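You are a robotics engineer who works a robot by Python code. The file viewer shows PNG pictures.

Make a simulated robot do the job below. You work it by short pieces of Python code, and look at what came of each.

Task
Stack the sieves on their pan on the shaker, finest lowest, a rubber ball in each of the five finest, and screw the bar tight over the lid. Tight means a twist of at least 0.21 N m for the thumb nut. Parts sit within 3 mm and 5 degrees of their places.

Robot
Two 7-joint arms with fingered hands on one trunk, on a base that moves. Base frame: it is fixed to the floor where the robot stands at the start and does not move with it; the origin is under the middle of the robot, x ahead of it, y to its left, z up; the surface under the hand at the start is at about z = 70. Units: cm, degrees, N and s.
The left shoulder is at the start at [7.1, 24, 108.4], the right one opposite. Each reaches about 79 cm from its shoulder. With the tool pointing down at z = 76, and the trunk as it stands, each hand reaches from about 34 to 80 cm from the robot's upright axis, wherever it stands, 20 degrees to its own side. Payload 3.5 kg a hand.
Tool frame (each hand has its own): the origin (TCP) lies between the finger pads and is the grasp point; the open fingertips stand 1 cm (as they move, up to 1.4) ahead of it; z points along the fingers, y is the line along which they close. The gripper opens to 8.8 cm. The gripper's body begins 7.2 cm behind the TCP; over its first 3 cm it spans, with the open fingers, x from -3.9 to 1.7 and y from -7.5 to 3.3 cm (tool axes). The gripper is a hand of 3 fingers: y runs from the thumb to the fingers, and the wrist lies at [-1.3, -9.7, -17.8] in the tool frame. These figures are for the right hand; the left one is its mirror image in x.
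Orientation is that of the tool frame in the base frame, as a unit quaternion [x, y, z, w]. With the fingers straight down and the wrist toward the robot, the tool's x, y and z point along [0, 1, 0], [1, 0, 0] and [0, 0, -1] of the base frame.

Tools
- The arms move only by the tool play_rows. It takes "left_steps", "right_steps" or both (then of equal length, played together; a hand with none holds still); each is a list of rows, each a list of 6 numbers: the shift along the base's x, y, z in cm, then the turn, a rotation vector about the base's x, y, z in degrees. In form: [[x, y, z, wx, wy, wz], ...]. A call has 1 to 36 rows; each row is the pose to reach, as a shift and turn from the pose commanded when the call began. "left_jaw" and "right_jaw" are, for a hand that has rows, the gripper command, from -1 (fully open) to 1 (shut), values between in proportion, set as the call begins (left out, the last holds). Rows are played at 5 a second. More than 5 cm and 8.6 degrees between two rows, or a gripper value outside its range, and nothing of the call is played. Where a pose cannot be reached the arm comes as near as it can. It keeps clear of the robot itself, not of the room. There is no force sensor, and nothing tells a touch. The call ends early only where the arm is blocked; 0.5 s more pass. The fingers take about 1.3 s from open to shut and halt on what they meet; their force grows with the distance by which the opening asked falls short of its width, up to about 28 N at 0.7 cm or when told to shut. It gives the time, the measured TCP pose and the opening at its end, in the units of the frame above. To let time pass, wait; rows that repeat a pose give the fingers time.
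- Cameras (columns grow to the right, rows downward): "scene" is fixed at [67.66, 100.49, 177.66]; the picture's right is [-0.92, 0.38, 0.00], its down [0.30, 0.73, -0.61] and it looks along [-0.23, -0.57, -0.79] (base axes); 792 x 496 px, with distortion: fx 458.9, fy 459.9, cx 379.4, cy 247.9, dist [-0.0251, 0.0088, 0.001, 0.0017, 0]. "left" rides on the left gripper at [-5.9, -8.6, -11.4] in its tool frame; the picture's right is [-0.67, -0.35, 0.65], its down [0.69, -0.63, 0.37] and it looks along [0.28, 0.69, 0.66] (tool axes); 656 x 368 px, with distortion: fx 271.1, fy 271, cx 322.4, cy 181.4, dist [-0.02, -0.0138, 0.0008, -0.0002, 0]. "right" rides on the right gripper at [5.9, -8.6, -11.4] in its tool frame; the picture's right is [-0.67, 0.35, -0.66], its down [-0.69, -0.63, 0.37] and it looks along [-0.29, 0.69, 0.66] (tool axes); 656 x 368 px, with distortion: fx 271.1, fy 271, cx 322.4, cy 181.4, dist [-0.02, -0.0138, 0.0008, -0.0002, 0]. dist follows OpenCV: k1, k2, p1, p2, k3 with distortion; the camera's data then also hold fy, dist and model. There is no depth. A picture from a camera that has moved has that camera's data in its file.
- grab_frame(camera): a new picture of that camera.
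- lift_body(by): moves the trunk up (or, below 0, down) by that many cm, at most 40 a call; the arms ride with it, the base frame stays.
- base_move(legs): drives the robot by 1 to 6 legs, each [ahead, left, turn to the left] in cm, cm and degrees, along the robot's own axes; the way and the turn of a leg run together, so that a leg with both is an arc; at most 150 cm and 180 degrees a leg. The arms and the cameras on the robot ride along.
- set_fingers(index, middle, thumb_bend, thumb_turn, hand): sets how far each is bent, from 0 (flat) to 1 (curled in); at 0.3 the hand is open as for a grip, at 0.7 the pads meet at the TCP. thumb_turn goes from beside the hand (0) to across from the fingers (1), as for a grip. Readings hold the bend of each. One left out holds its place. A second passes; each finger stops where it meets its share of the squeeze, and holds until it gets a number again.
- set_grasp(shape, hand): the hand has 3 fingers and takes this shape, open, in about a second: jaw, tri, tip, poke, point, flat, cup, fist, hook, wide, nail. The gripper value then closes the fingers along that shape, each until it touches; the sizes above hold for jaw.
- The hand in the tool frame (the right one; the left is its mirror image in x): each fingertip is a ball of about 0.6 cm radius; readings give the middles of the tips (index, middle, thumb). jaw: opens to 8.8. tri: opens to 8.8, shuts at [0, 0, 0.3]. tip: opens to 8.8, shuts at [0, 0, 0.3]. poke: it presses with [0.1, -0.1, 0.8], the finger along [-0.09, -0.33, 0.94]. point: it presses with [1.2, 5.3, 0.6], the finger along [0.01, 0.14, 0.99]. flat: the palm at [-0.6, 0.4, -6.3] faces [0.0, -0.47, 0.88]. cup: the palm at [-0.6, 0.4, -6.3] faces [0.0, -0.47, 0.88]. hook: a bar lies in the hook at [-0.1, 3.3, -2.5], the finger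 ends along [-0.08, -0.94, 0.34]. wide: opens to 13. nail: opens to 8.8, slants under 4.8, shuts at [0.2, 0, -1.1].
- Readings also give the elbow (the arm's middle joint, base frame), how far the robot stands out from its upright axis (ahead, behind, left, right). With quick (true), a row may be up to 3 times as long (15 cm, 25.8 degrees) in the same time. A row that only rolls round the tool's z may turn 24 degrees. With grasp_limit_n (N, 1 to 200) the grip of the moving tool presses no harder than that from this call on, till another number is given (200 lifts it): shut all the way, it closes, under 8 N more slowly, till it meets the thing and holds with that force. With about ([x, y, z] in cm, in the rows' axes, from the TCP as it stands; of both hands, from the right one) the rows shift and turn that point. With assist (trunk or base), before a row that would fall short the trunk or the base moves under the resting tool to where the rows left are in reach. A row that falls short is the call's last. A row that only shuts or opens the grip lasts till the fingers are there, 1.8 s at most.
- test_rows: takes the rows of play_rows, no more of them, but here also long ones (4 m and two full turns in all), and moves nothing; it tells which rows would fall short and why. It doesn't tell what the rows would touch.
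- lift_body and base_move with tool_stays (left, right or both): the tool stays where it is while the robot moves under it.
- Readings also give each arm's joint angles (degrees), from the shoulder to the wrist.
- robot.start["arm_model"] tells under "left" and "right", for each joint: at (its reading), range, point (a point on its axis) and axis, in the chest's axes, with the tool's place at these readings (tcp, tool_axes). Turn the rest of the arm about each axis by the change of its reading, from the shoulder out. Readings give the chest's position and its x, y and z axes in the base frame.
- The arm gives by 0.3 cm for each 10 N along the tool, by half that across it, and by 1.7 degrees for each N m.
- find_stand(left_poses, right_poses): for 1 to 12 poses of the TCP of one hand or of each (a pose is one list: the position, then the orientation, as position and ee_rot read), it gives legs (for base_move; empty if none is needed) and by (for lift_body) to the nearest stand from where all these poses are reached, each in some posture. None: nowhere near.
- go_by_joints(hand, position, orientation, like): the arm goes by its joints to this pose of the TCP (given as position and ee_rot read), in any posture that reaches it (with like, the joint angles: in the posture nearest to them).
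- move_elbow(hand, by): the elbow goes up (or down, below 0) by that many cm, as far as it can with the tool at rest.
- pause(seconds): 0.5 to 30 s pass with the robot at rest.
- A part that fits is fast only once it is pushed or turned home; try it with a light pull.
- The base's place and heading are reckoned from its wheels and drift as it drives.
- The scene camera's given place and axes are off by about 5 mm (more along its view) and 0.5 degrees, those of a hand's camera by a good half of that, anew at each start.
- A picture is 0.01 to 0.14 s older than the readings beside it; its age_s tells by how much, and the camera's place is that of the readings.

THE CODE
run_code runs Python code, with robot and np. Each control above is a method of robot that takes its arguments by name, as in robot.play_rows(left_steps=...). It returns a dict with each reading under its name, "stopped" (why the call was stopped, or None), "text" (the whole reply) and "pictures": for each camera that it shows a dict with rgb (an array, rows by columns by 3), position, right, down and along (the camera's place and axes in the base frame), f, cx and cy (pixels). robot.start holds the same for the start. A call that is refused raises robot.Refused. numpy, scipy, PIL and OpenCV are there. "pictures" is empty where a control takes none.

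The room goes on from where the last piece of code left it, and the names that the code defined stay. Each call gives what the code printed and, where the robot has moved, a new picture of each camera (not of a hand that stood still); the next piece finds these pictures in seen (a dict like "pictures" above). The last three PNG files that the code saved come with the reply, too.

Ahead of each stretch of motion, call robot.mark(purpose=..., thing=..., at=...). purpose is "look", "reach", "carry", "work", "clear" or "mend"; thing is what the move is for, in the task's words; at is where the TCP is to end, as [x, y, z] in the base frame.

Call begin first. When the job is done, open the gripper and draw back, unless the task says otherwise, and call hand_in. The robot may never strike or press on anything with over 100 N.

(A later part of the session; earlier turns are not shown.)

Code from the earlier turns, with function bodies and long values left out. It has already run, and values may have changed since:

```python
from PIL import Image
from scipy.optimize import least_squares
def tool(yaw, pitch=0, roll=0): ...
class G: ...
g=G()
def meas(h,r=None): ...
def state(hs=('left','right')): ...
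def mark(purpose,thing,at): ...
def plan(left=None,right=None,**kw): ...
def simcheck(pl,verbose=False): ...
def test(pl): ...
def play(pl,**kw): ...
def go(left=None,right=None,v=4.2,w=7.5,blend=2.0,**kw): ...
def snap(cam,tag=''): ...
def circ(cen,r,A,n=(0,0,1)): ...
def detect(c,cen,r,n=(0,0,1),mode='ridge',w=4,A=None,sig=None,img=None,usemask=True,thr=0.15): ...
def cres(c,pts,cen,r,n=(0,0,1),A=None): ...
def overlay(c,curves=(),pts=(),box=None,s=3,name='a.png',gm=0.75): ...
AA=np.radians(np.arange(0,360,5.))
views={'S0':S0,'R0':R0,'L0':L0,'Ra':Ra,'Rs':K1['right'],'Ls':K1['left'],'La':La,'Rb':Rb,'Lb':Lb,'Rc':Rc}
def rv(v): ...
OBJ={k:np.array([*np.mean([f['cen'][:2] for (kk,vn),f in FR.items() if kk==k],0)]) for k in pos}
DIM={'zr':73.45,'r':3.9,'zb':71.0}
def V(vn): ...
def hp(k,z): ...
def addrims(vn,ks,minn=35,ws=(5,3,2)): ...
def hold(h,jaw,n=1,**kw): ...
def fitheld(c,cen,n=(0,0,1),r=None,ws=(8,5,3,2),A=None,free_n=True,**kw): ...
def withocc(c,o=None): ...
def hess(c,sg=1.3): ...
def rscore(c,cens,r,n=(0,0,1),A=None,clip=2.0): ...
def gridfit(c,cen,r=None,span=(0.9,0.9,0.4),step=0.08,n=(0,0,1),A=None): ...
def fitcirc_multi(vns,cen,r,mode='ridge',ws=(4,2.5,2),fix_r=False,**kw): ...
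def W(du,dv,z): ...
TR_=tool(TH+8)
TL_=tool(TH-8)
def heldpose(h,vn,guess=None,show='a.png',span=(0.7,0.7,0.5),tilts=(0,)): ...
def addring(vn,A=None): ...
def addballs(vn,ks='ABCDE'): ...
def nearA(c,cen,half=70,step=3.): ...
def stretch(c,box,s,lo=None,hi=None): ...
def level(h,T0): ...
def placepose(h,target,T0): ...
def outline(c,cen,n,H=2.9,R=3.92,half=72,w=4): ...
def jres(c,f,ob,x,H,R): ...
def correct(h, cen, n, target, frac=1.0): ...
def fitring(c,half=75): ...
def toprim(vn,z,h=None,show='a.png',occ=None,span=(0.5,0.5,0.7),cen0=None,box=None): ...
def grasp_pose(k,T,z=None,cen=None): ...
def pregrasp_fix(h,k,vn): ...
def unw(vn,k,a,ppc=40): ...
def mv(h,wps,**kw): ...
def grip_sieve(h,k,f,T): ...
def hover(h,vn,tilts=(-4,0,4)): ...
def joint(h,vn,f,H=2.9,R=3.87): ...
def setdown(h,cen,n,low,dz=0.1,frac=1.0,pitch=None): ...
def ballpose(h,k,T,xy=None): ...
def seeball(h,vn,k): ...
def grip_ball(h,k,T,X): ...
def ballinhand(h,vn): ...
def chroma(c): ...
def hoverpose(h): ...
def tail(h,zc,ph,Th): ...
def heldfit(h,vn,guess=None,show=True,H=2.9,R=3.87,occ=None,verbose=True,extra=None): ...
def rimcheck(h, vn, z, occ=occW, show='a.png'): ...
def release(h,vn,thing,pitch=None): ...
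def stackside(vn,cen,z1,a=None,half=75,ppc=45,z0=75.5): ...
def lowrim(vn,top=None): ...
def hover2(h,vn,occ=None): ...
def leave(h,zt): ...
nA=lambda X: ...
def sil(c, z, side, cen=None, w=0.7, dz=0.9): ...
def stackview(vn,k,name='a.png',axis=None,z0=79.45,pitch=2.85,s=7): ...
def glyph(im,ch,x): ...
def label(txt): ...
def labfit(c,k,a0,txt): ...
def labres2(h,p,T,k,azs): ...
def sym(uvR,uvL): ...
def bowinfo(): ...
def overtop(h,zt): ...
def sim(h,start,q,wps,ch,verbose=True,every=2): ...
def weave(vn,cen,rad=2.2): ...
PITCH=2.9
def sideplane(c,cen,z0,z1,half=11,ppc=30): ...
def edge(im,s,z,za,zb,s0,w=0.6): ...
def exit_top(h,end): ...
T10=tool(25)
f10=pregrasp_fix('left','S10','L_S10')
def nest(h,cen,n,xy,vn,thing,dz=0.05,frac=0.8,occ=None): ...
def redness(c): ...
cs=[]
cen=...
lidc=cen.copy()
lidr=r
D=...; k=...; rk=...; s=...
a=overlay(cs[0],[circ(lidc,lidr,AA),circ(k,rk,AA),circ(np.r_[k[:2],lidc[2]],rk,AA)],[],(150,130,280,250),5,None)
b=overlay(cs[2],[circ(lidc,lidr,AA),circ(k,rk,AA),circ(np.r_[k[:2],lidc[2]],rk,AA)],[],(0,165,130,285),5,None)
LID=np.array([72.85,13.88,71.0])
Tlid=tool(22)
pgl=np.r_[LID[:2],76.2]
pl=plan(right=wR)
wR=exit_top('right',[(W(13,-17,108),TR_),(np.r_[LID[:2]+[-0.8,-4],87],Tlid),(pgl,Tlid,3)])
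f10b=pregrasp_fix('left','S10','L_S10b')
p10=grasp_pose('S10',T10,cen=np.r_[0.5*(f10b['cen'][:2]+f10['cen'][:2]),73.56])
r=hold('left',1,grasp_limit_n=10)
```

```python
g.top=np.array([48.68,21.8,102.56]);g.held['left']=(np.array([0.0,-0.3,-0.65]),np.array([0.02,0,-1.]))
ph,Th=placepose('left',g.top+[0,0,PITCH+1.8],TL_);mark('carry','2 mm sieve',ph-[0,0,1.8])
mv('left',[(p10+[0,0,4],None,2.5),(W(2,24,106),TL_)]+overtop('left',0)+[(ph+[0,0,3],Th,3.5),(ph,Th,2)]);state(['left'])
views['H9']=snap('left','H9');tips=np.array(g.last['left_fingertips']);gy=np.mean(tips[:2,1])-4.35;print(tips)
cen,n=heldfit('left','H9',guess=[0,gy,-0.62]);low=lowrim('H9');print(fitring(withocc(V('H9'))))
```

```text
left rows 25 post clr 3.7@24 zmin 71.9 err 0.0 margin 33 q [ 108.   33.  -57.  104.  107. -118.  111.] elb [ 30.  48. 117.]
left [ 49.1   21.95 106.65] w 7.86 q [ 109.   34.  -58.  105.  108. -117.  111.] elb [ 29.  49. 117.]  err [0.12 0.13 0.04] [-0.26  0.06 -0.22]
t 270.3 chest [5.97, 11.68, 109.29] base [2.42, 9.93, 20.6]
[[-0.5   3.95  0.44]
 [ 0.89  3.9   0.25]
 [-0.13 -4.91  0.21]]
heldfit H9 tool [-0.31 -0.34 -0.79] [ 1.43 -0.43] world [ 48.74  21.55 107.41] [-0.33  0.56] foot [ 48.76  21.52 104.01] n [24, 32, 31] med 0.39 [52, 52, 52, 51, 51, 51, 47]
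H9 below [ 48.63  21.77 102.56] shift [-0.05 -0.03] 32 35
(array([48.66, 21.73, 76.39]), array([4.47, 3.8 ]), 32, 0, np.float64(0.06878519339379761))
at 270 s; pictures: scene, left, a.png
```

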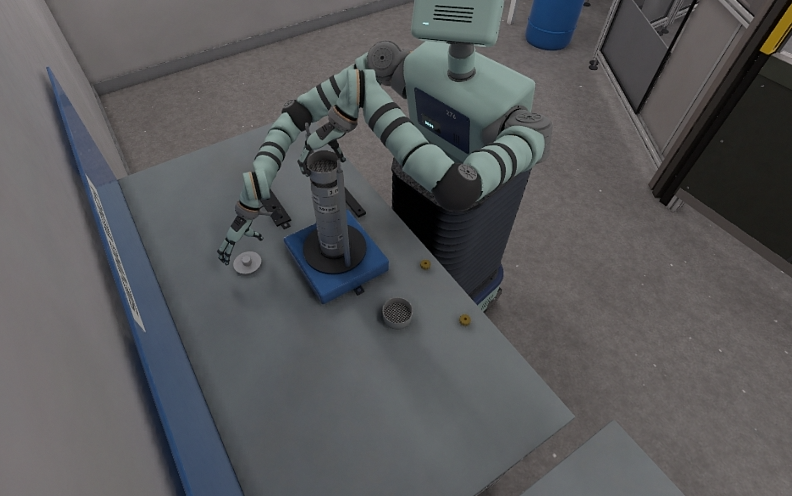

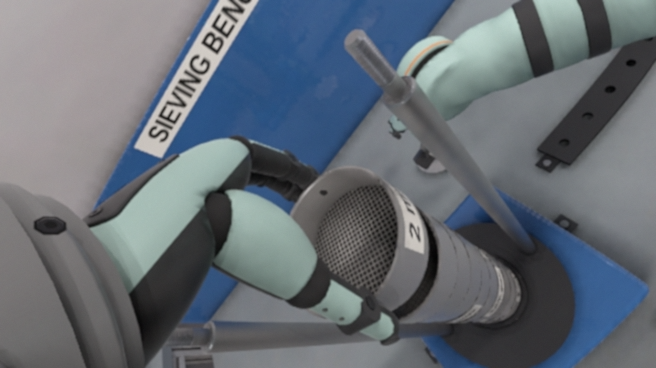

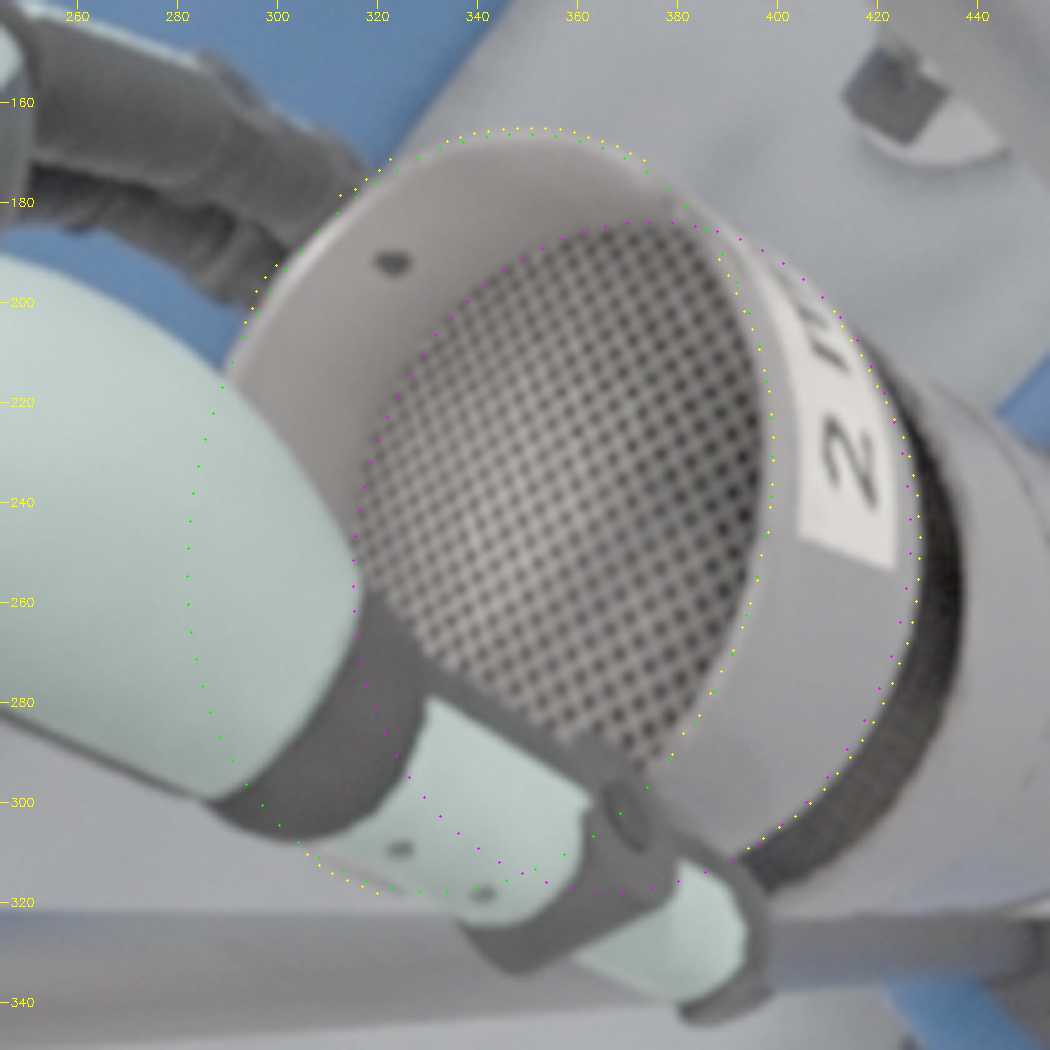

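```python
def closein(h,cen,n,xy,vn,gap=0.3,frac=0.8,occ=None,guess=None):
    p,T=correct(h,cen,n,np.r_[xy,g.top[2]+3.5+gap],frac)
    go(**{h:[(p+[0,0,0.35],T,0.5),(p,T,0.35)]},w=2.0,blend=1);state([h])
    views[vn]=snap(h,vn);cen,n=heldfit(h,vn,guess=guess,occ=occ);low=lowrim(vn);print('foot-low',(cen-3.4*n-low)[:2]);return cen,n,low
cen,n,low=closein('left',cen,n,low[:2],'H9b')
```

```text
left [ 48.75  22.37 105.54] w 7.86 q [ 108.   34.  -59.  106.  107. -117.  111.] elb [ 30.  49. 117.]  err [-0.12  0.31 -0.02] [ 0.02  0.21 -0.21]
t 271.4 chest [5.97, 11.67, 109.29] base [2.42, 9.93, 20.6]
heldfit H9b tool [-0.45 -0.45 -0.73] [-2.26 -3.55] world [ 48.36  21.78 106.31] [-2.98 -3.99] foot [ 48.54  22.01 102.93] n [26, 34, 25] med 0.22 [61, 61, 54, 54, 54, 54, 42]
H9b below [ 48.55  21.82 102.56] shift [-0.13  0.02] 30 32
foot-low [-0.01  0.19]
at 271 s; pictures: scene, left, a.png
```

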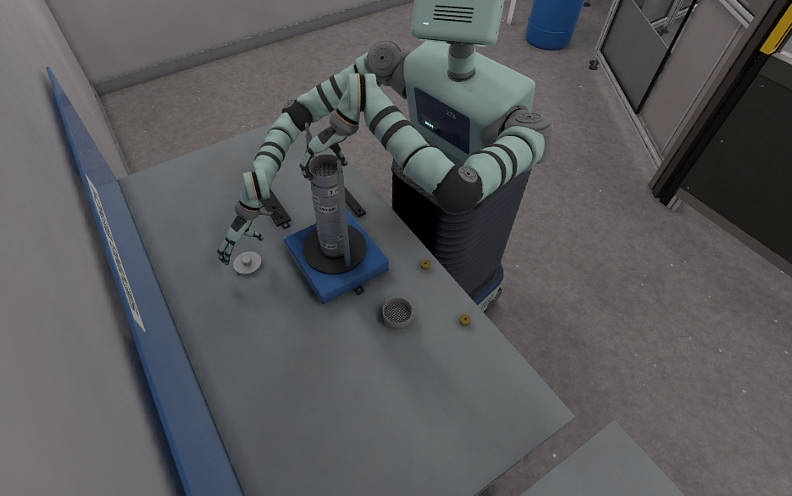

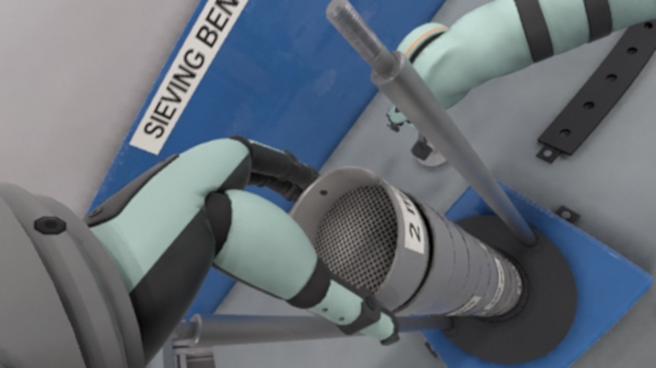

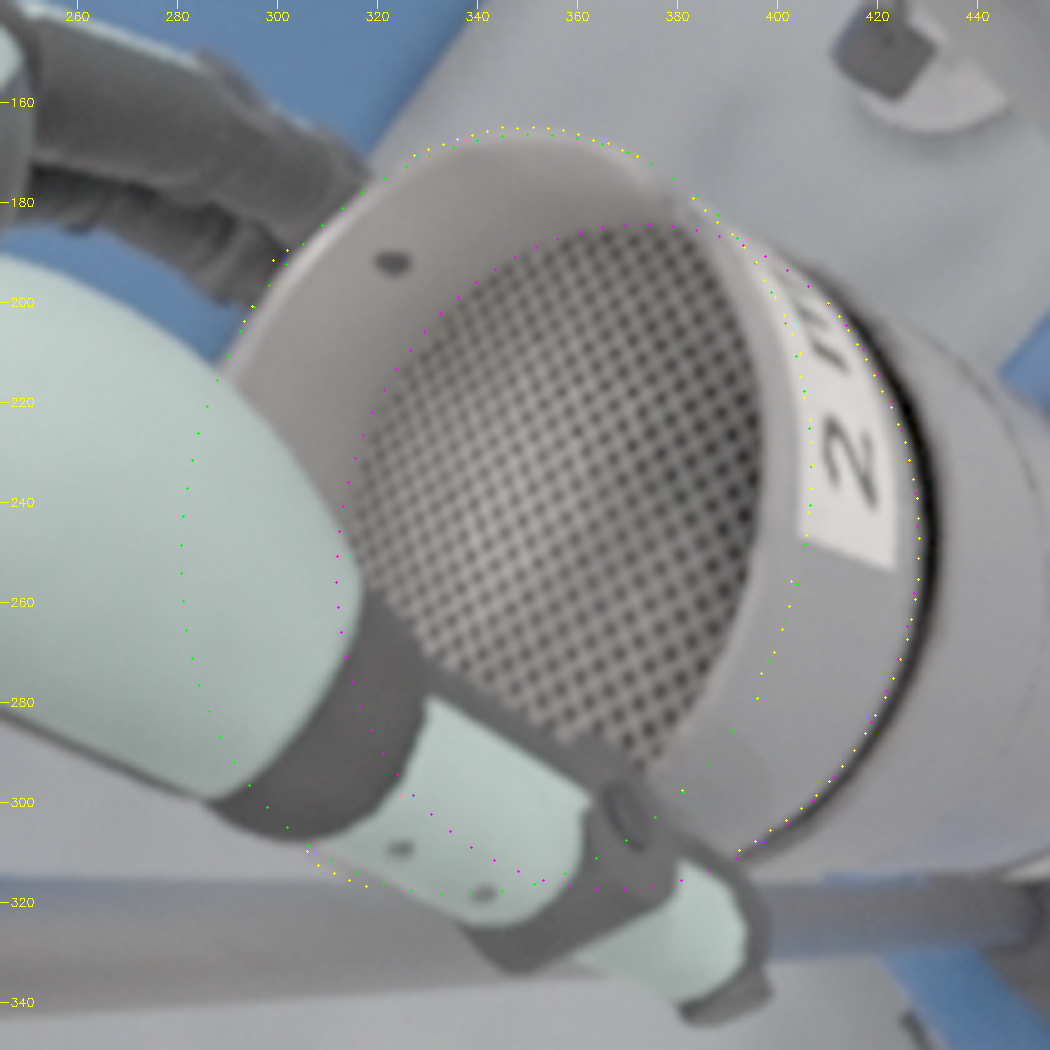

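```python
def rehold(h,vn,held,show='a.png'):
    c=withocc(V(vn));p,T=c['tp'];cen=p+T@held[0];n=T@held[1]
    for w in (3,2):
        pt,A_=detect(c,cen-2.9*n,3.87,n,mode='down',w=w,A=nearA(c,cen,58,3.),sig=0.8,thr=1.5)
        s=least_squares(lambda x:cres(c,pt,cen-2.9*n+np.r_[x,0],3.87,n,A_),[0,0],loss='cauchy',f_scale=0.35);sh=s.x.copy() if w==3 else sh+s.x;cen=cen+np.r_[s.x,0]
    print(vn,'held',cen,np.degrees(n[:2]),'shift',sh,'foot',cen-3.4*n,len(pt),'%.2f'%np.median(np.abs(s.fun)))
    if show:overlay(c,[circ(cen,DIM['r'],AA,n),circ(cen-2.9*n,3.87,AA,n)],[pt],(190,140,400,350) if h=='right' else (245,140,455,350),5,show,gm=0.55)
    return cen,n
_=heldfit('left','H9',guess=[0,-0.42,-0.62],show=False);held9=g.held['left']
cen,n=rehold('left','H9',held9,None);cen,n=rehold('left','H9b',held9)
for zt in (102.46,102.56,102.66):lowrim('H9b',np.array([48.6,21.8,zt]))
```

```text
heldfit H9 tool [-0.32 -0.36 -0.77] [ 2.47 -0.08] world [ 48.72  21.54 107.39] [-0.01  1.61] foot [ 48.72  21.44 103.99] n [24, 32, 30] med 0.37 [52, 52, 52, 51, 51, 51, 47]
H9 held [ 48.71  21.49 107.39] [-0.01  1.61] shift [-0.   -0.05] foot [ 48.71  21.39 103.99] 29 0.45
H9b held [ 48.34  21.96 106.35] [0.34 0.85] shift [-0.1   0.05] foot [ 48.32  21.91 102.95] 29 0.42
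H9b below [ 48.58  21.84 102.46] shift [-0.02  0.04] 28 31
H9b below [ 48.55  21.82 102.56] shift [-0.05  0.02] 30 33
H9b below [ 48.51  21.8  102.66] shift [-0.09 -0.  ] 30 35
at 271 s; pictures: a.png
```

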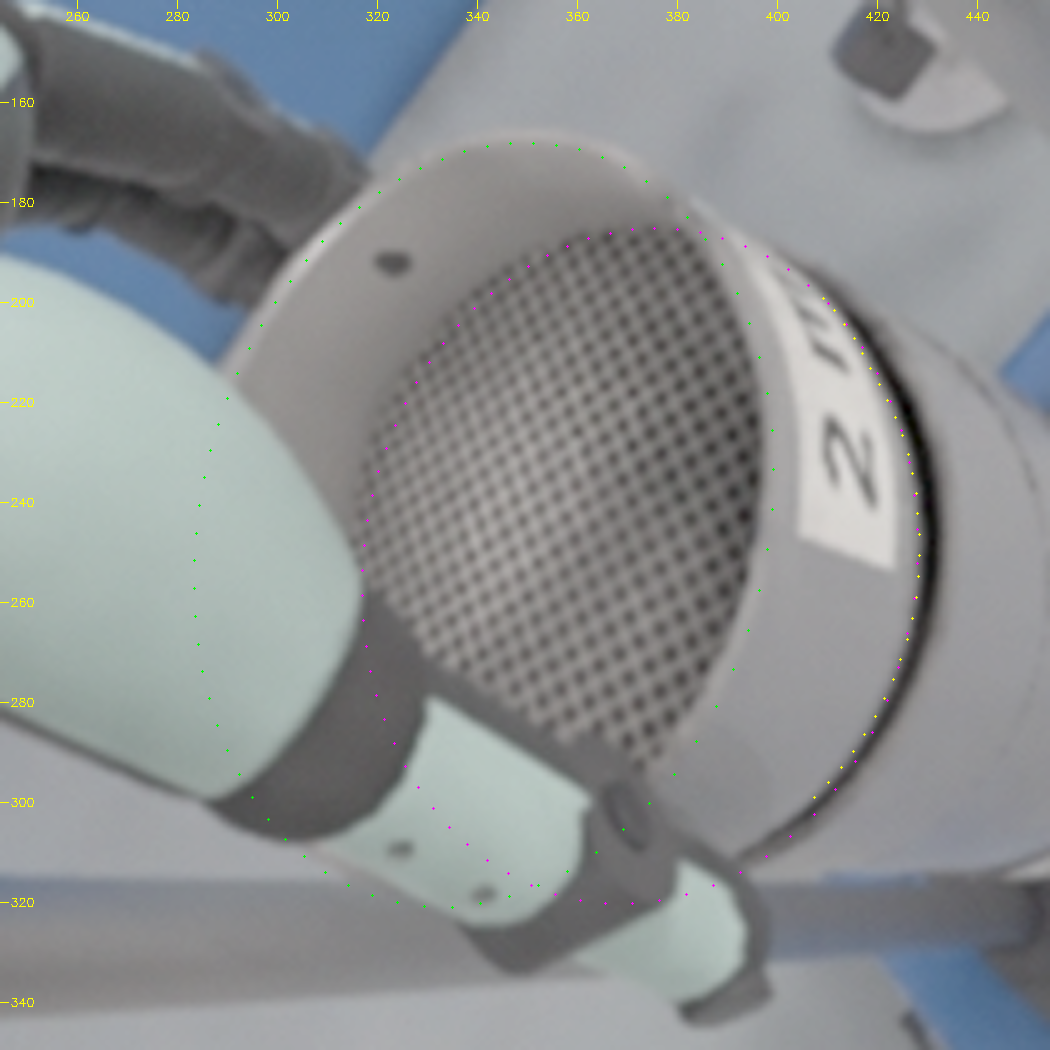

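```python
def sink(h,d,xy,dz1=0.15,tol=0.07):
    # d: total drop; xy: wanted sideways shift of the measured TCP
    pm,_=meas(h);p0,T0=g.cmd[h];want=pm[:2]+xy
    go(**{h:[(p0+np.r_[xy,-dz1],T0,0.2)]},blend=1);e=want-meas(h)[0][:2];print('left over',e,meas(h)[0]-pm)
    p1=g.cmd[h][0]
    if np.linalg.norm(e)>0.16:print('stop');return False
    e=e*0.7
    go(**{h:[(p1+np.r_[e,-0.1],T0,0.15),(np.r_[p1[:2]+e,p0[2]-d],T0,0.35)]},blend=1);state([h]);return True
g.held['left']=(np.array([-0.31,-0.34,-0.79]),np.array([0.025,-0.0075,-1.0]))
if sink('left',106.35-(102.56+2.9+0.06),np.array([0.12,-0.11])):
    views['D9']=snap('left','D9');cen,n=rehold('left','D9',g.held['left'])
```

```text
left over [-0.01  0.28] [ 0.13 -0.39 -0.1 ]
stop
at 272 s; pictures: scene
```

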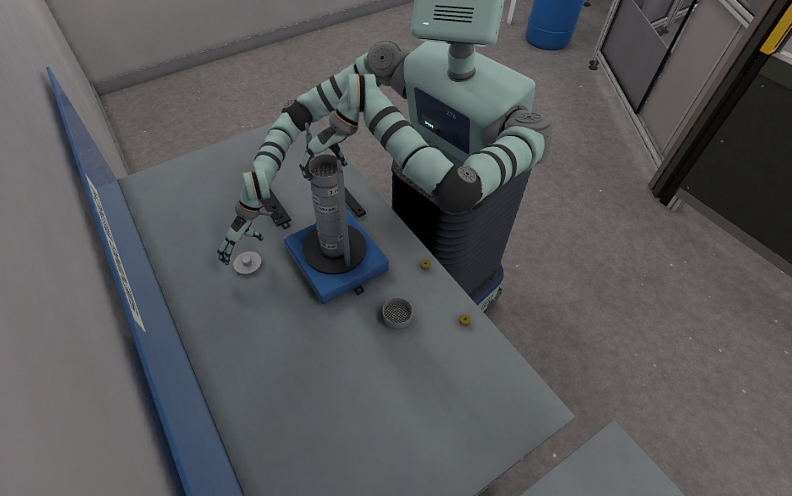

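```python
state(['left']);views['H9c']=snap('left','H9c')
def relgap(h,vn,held,show='a.png'):
    c=withocc(V(vn));p,T=c['tp'];cen=p+T@held[0];n=T@held[1];n/=np.linalg.norm(n);low=lowrim(vn);foot=cen-3.4*n
    print(vn,'held',cen,np.degrees(n[:2]),'foot',foot,'foot-low',(foot-low))
    if show:overlay(c,[circ(cen,DIM['r'],AA,n),circ(cen-2.9*n,3.87,AA,n),circ(low,3.81,AA)],[],(190,140,400,350) if h=='right' else (245,140,455,350),5,show,gm=0.55)
    return cen,n,low
for vn in ('H9','H9b'):relgap('left',vn,g.held['left'],None)
cen,n,low=relgap('left','H9c',g.held['left'])
```

```text
left [ 48.88  21.98 105.44] w 7.84 q [ 108.   34.  -59.  106.  107. -116.  111.] elb [ 29.  49. 117.]  err [-0.11  0.03  0.03] [-0.06  0.29 -0.21]
t 272.0 chest [5.97, 11.67, 109.29] base [2.42, 9.93, 20.6]
H9 below [ 48.63  21.77 102.56] shift [-0.05 -0.03] 32 35
H9 held [ 48.74  21.55 107.42] [-0.33  0.55] foot [ 48.76  21.52 104.02] foot-low [ 0.13 -0.25  1.46]
H9b below [ 48.55  21.82 102.56] shift [-0.13  0.02] 30 32
H9b held [ 48.47  21.92 106.38] [ 0.02 -0.2 ] foot [ 48.46  21.93 102.98] foot-low [-0.08  0.11  0.42]
H9c below [ 48.59  21.67 102.56] shift [-0.09 -0.13] 25 33
H9c held [ 48.58  21.69 106.18] [ 0.04 -0.18] foot [ 48.58  21.7  102.78] foot-low [-0.02  0.04  0.22]
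at 272 s; pictures: a.png
```

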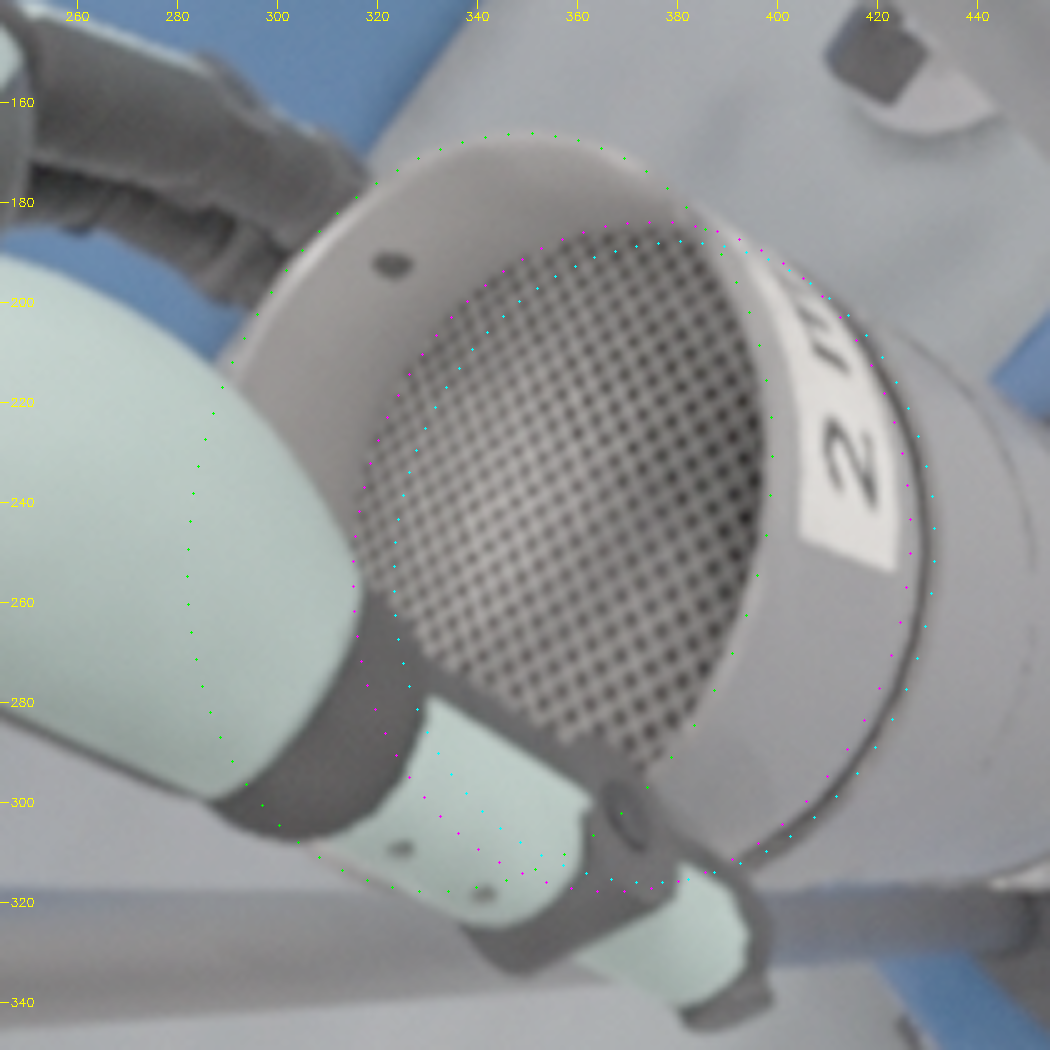

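```python
p0,T0=g.cmd['left'];go(left=[(p0+[0.04,0.01,-0.1],T0,0.15),(p0+[0.04,0.01,-0.68],T0,0.35)],blend=1);state(['left'])
views['D9']=snap('left','D9');cen,n=rehold('left','D9',g.held['left'])
```

```text
left [ 49.08  21.87 104.7 ] w 7.83 q [ 107.   34.  -59.  106.  106. -116.  111.] elb [ 30.  49. 116.]  err [ 0.05 -0.09 -0.03] [-0.06  0.29 -0.21]
t 273.0 chest [5.98, 11.66, 109.29] base [2.42, 9.93, 20.6]
D9 held [ 48.71  21.63 105.46] [ 0.07 -0.19] shift [-0.01  0.07] foot [ 48.71  21.64 102.06] 32 0.20
at 273 s; pictures: scene, left, a.png
```

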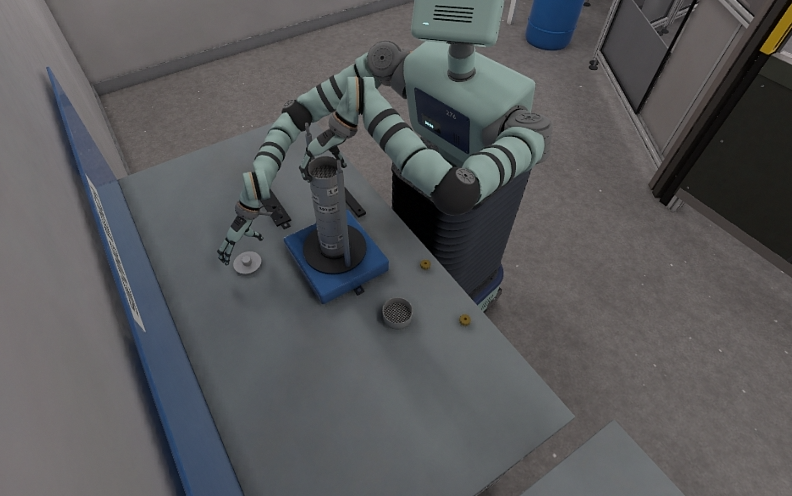

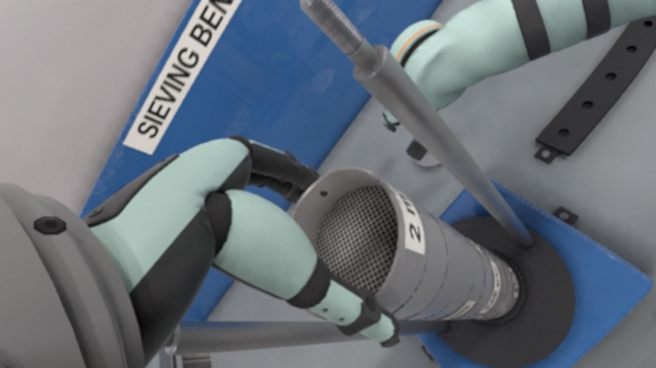

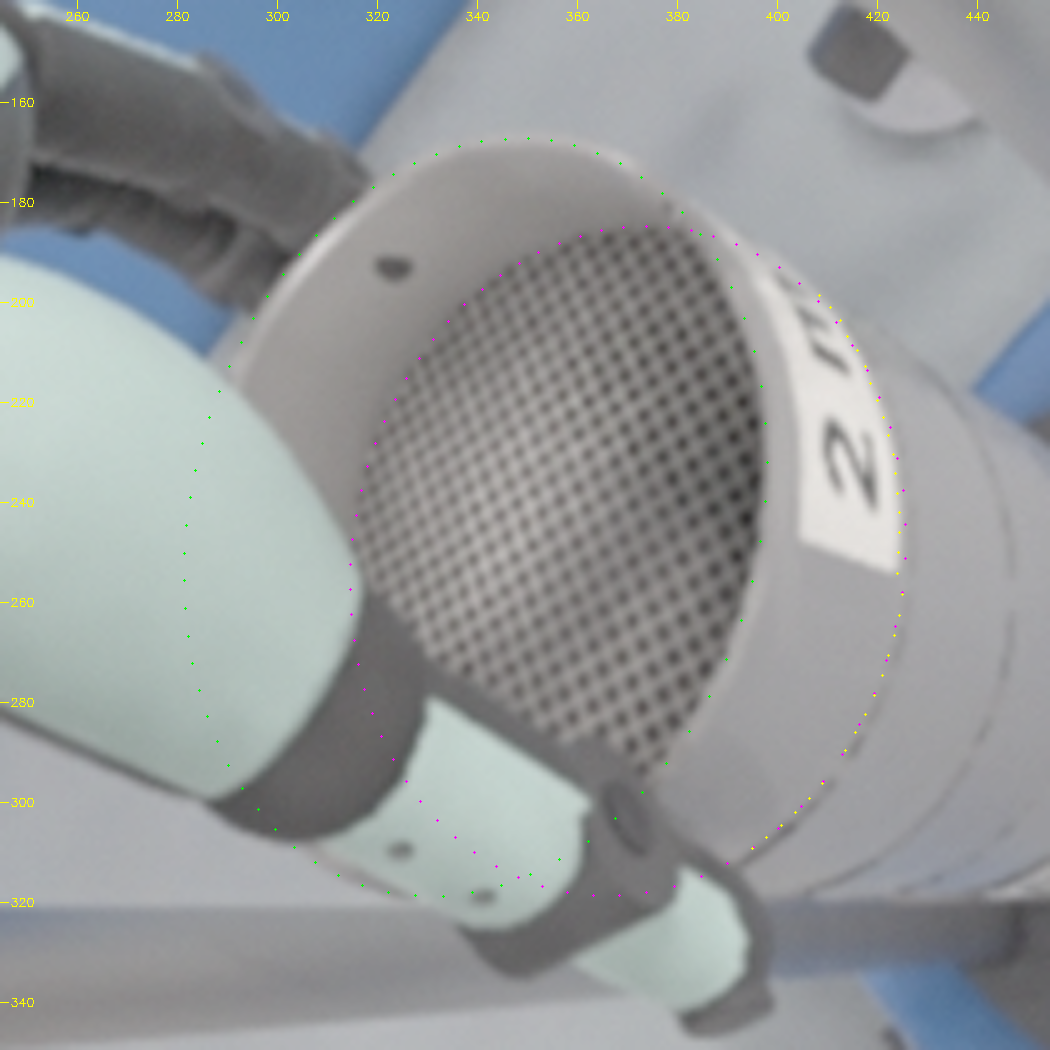

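```python
ok,o=release('left','E9','2 mm sieve');print(fitring(withocc(V('E9'))))
T6=tool(8);pg6=grasp_pose('S6',T6)+[0,0,4.5]
wL=exit_top('left',[(W(0,19,110),TL_),(pg6+[1,0,8],T6),(pg6,T6,3)])
pl=plan(left=wL);simcheck(pl);print(test(pl))
```

```text
left w 10.63 [[-0.53, 5.86, -0.27], [0.94, 5.9, -0.22], [-0.04, -5.94, -0.35]] [0.25, 0.24, 0.02, 1.0] t 274.5
E9 level [ 48.7   21.6  105.37] 0.13 [32, 19] | free [ 48.53  21.56 105.77] [ 0.59 -3.28] 0.20 step [ 0.02 -0.2   2.81]
ok False
(array([48.56, 21.71, 76.39]), array([4.38, 3.8 ]), 46, 0, np.float64(0.12471529703240594))
left rows 19 post clr 3.0@5 zmin 75.9 err 0.0 margin 16 q [ 37.  60. -41. 123.  55. -81.  74.] elb [ 6. 62. 95.]
True
at 275 s; pictures: scene, left, a.png
```

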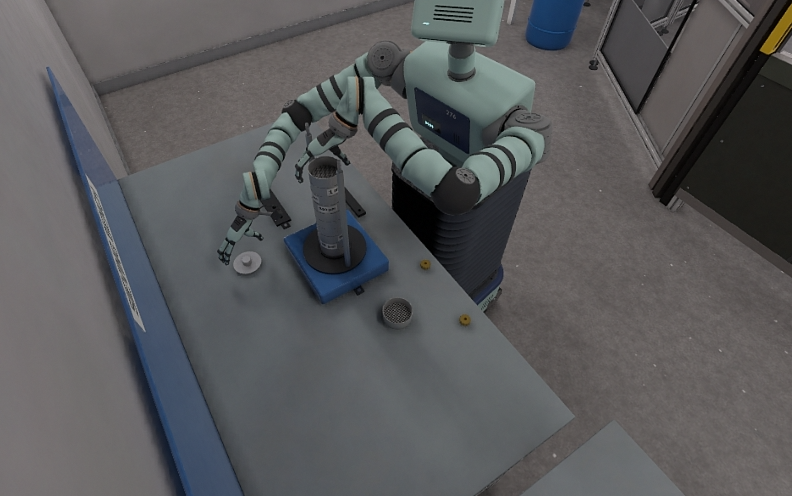

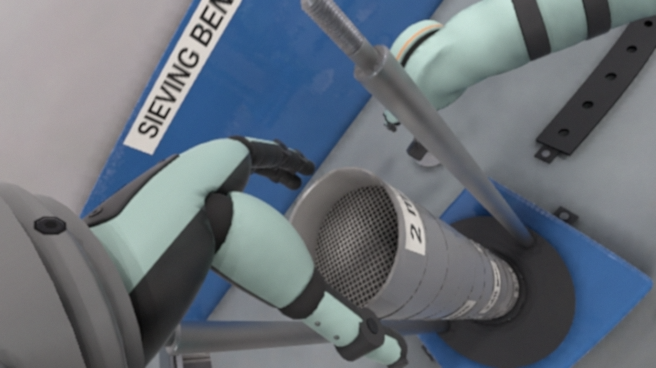

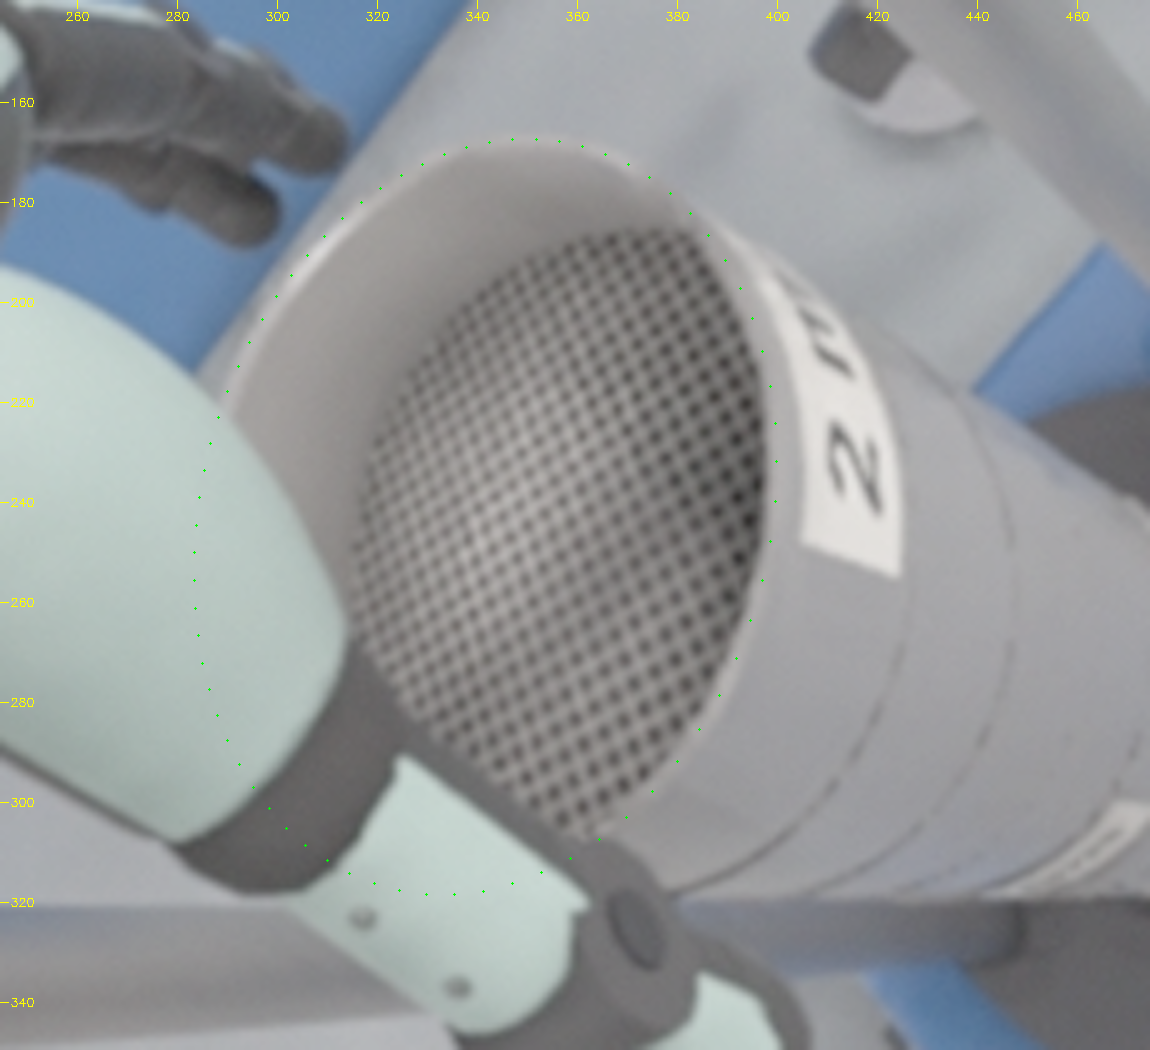

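```python
g.top=np.array([48.68,21.66,105.42]);mark('reach','4 mm sieve',pg6-[0,0,4.5])
play(pl);state(['left']);f6=pregrasp_fix('left','S6','L_S6')
assert f6['n']>35 and np.linalg.norm(f6['cen'][:2]-OBJ['S6'])<0.5
p6=grasp_pose('S6',T6,cen=np.r_[0.7*f6['cen'][:2]+0.3*OBJ['S6'],73.5])
go(left=[(p6,T6)],v=2.0,blend=1.5);r=hold('left',1,grasp_limit_n=10);state(['left'])
```

```text
left [39.8  46.68 77.16] w 10.6 q [ 37.  60. -41. 124.  56. -82.  75.] elb [ 6. 62. 95.]  err [-0.17  0.29  0.01] [0.16 0.01 0.03]
t 279.2 chest [5.91, 11.76, 109.35] base [2.42, 9.93, 20.6]
S6 seen [39.72 46.29 73.57] 62 0.33 expected [39.67 46.35 73.6 ]
left w 8.28 [[-0.49, 4.82, 0.32], [0.86, 4.18, 0.29], [0.03, -5.17, 0.04]] [0.31, 0.38, 0.3, 0.97] t 281.9
left [40.01 46.32 72.71] w 8.28 q [ 34.  56. -43. 119.  48. -76.  72.] elb [ 5. 61. 92.]  err [ 0.01 -0.03  0.16] [0.16 0.01 0.03]
t 281.9 chest [5.91, 11.76, 109.34] base [2.42, 9.93, 20.6]
at 282 s; pictures: scene, left
```

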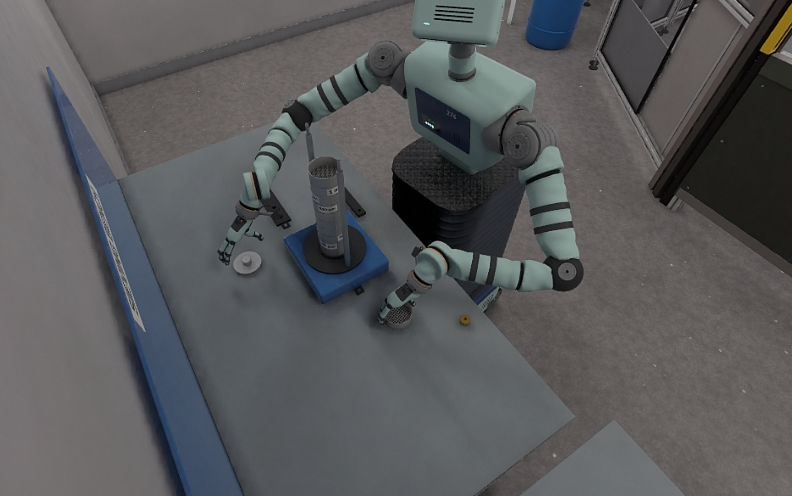

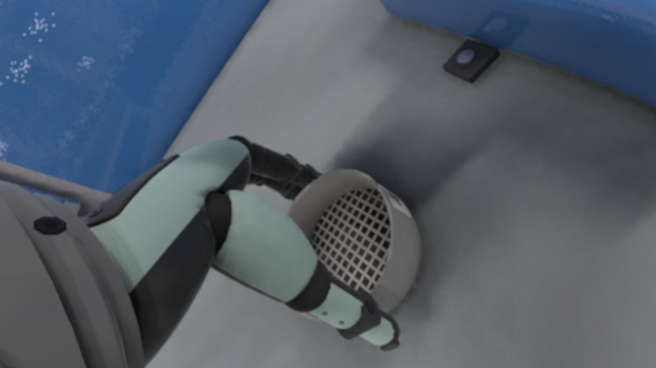

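```python
g.held['left']=(np.array([0.0,-0.25,-0.85]),np.array([0.035,0,-1.]))
ph,Th=placepose('left',g.top+[0,0,PITCH+1.6],TL_);mark('carry','4 mm sieve',ph-[0,0,1.6])
mv('left',[(p6+[0,0,4],None,2.5),(W(0,22,104),TL_)]+overtop('left',0)+[(ph+[0,0,3],Th,3.5),(ph,Th,2)]);state(['left'])
views['H10']=snap('left','H10');tips=np.array(g.last['left_fingertips']);gy=np.mean(tips[:2,1])-4.35;print(tips)
cen,n=heldfit('left','H10',guess=[0,gy,-0.85]);low=lowrim('H10');print(fitring(withocc(V('H10'))))
```

```text
left rows 21 post clr 4.7@20 zmin 71.8 err 0.0 margin 17 q [ 112.   34.  -58.  102.  111. -118.  110.] elb [ 30.  48. 119.]
left [ 48.87  21.83 108.92] w 7.98 q [ 113.   35.  -58.  102.  111. -117.  110.] elb [ 29.  48. 119.]  err [-0.06  0.13 -0.15] [ 0.1  -0.2   0.27]
t 287.1 chest [6.04, 11.64, 109.24] base [2.42, 9.93, 20.6]
[[-0.45  4.37  0.39]
 [ 0.86  4.18  0.29]
 [-0.12 -4.81  0.17]]
heldfit H10 tool [ 0.05 -0.16 -0.56] [ 3.34 -0.23] world [ 48.81  21.81 109.57] [-0.48  1.28] foot [ 48.84  21.73 106.18] n [26, 33, 28] med 0.34 [56, 56, 56, 56, 56, 56, 56]
H10 below [ 48.67  21.59 105.42] shift [-0.01 -0.07] 35 35
(array([48.58, 21.73, 76.39]), array([4.39, 3.8 ]), 53, 0, np.float64(0.13844105529396775))
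at 287 s; pictures: scene, left, a.png
```

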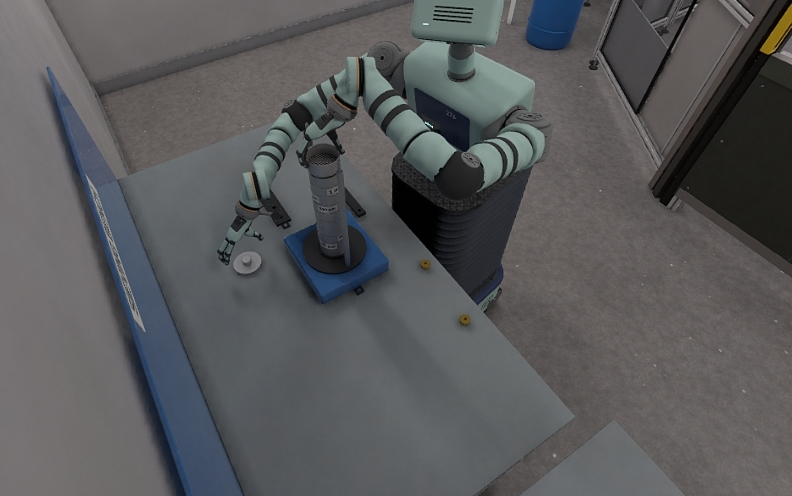

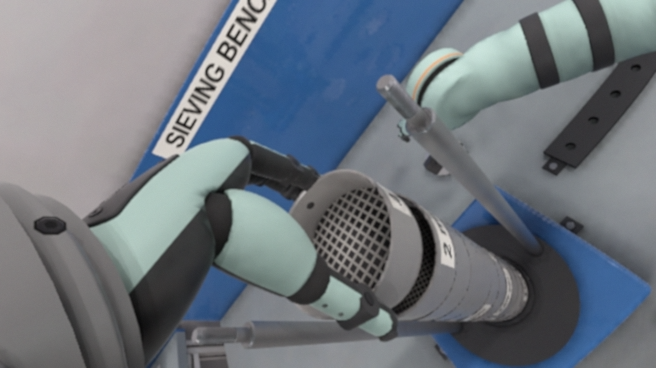

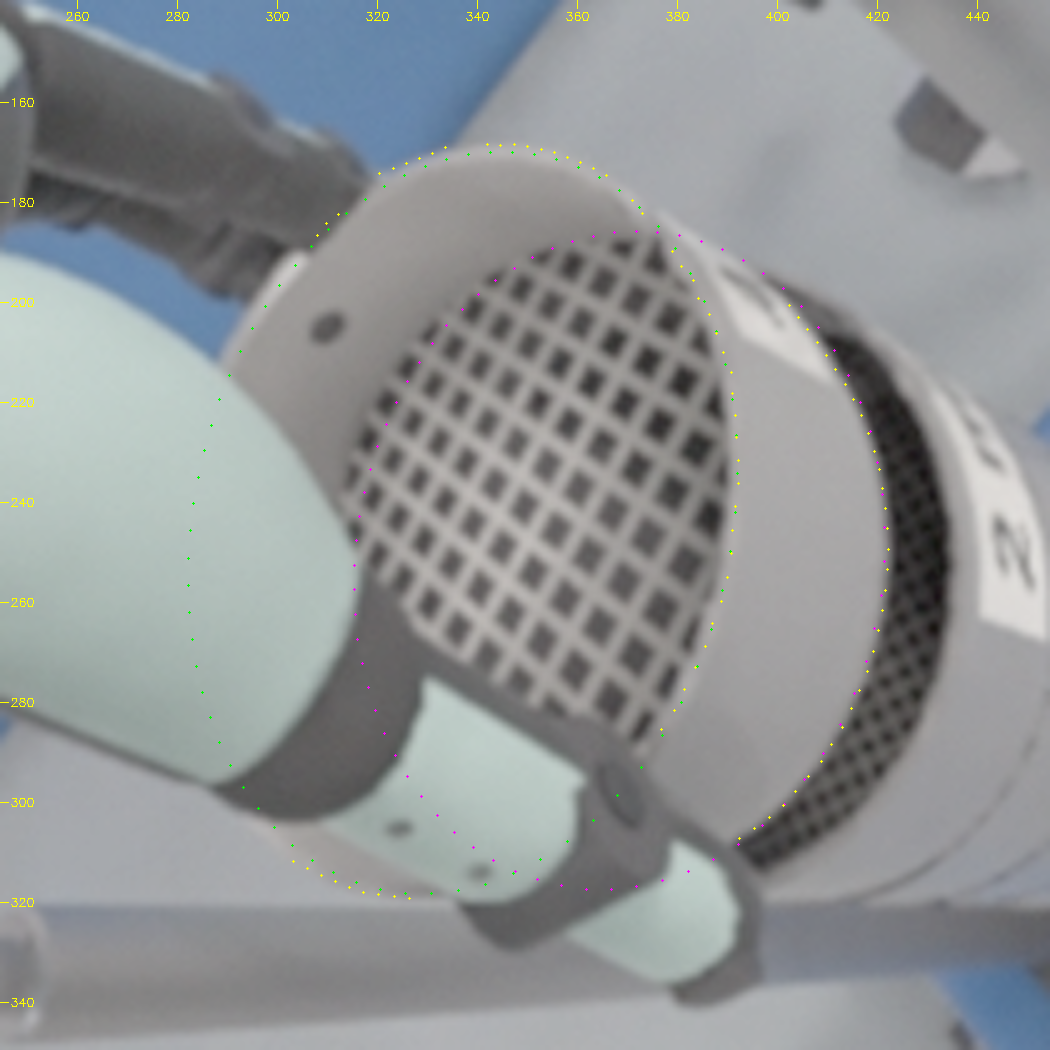

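```python
cen,n=heldfit('left','H10',guess=[0,-0.15,-0.75],extra=[[288.5,210],[294.5,198.5],[295.5,304.5],[301,310.5]]);print(cen-3.4*n-low)
```

```text
heldfit H10 tool [ 0.07 -0.12 -0.63] [ 1.66 -1.52] world [ 48.85  21.83 109.64] [-1.7  -0.46] foot [ 48.95  21.85 106.25] n [26, 24, 34] med 0.14 [102, 102, 102, 102, 102, 102, 102]
[0.28 0.27 0.83]
at 287 s; pictures: a.png
```

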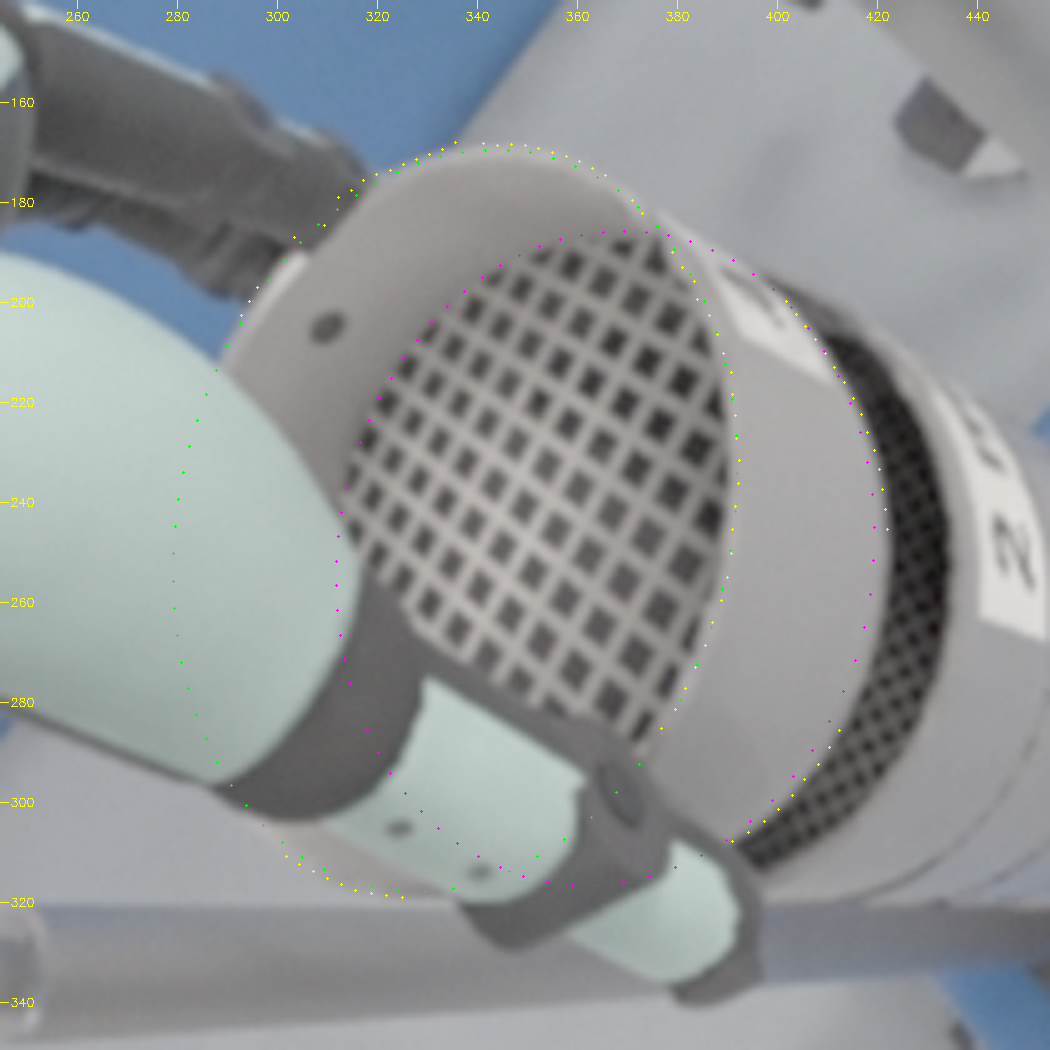

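```python
held10=(np.array([0.06,-0.14,-0.61]),np.array([np.radians(2.4),np.radians(-0.9),-1.]));g.held['left']=held10
cen,n,low=relgap('left','H10',held10,None)
p,T=correct('left',cen,n,np.r_[low[:2],g.top[2]+3.5+0.25],0.7)
go(left=[(p+[0,0,0.25],T,0.3),(p,T,0.3)],w=2.0,blend=1);state(['left'])
views['H10b']=snap('left','H10b');cen,n,low=relgap('left','H10b',held10)
```

```text
H10 below [ 48.67  21.59 105.42] shift [-0.01 -0.07] 35 35
H10 held [ 48.83  21.82 109.63] [-1.11  0.31] foot [ 48.9   21.8  106.23] foot-low [0.22 0.21 0.81]
left [ 48.76  21.62 108.82] w 7.87 q [ 114.   34.  -59.  102.  112. -118.  111.] elb [ 30.  48. 119.]  err [0.02 0.15 0.21] [0.12 0.08 0.2 ]
t 288.2 chest [6.04, 11.63, 109.24] base [2.42, 9.93, 20.6]
H10b below [ 48.66  21.62 105.42] shift [-0.02 -0.04] 30 32
H10b held [ 48.64  21.61 109.35] [-0.02  0.01] foot [ 48.64  21.6  105.95] foot-low [-0.02 -0.02  0.53]
at 288 s; pictures: scene, a.png
```

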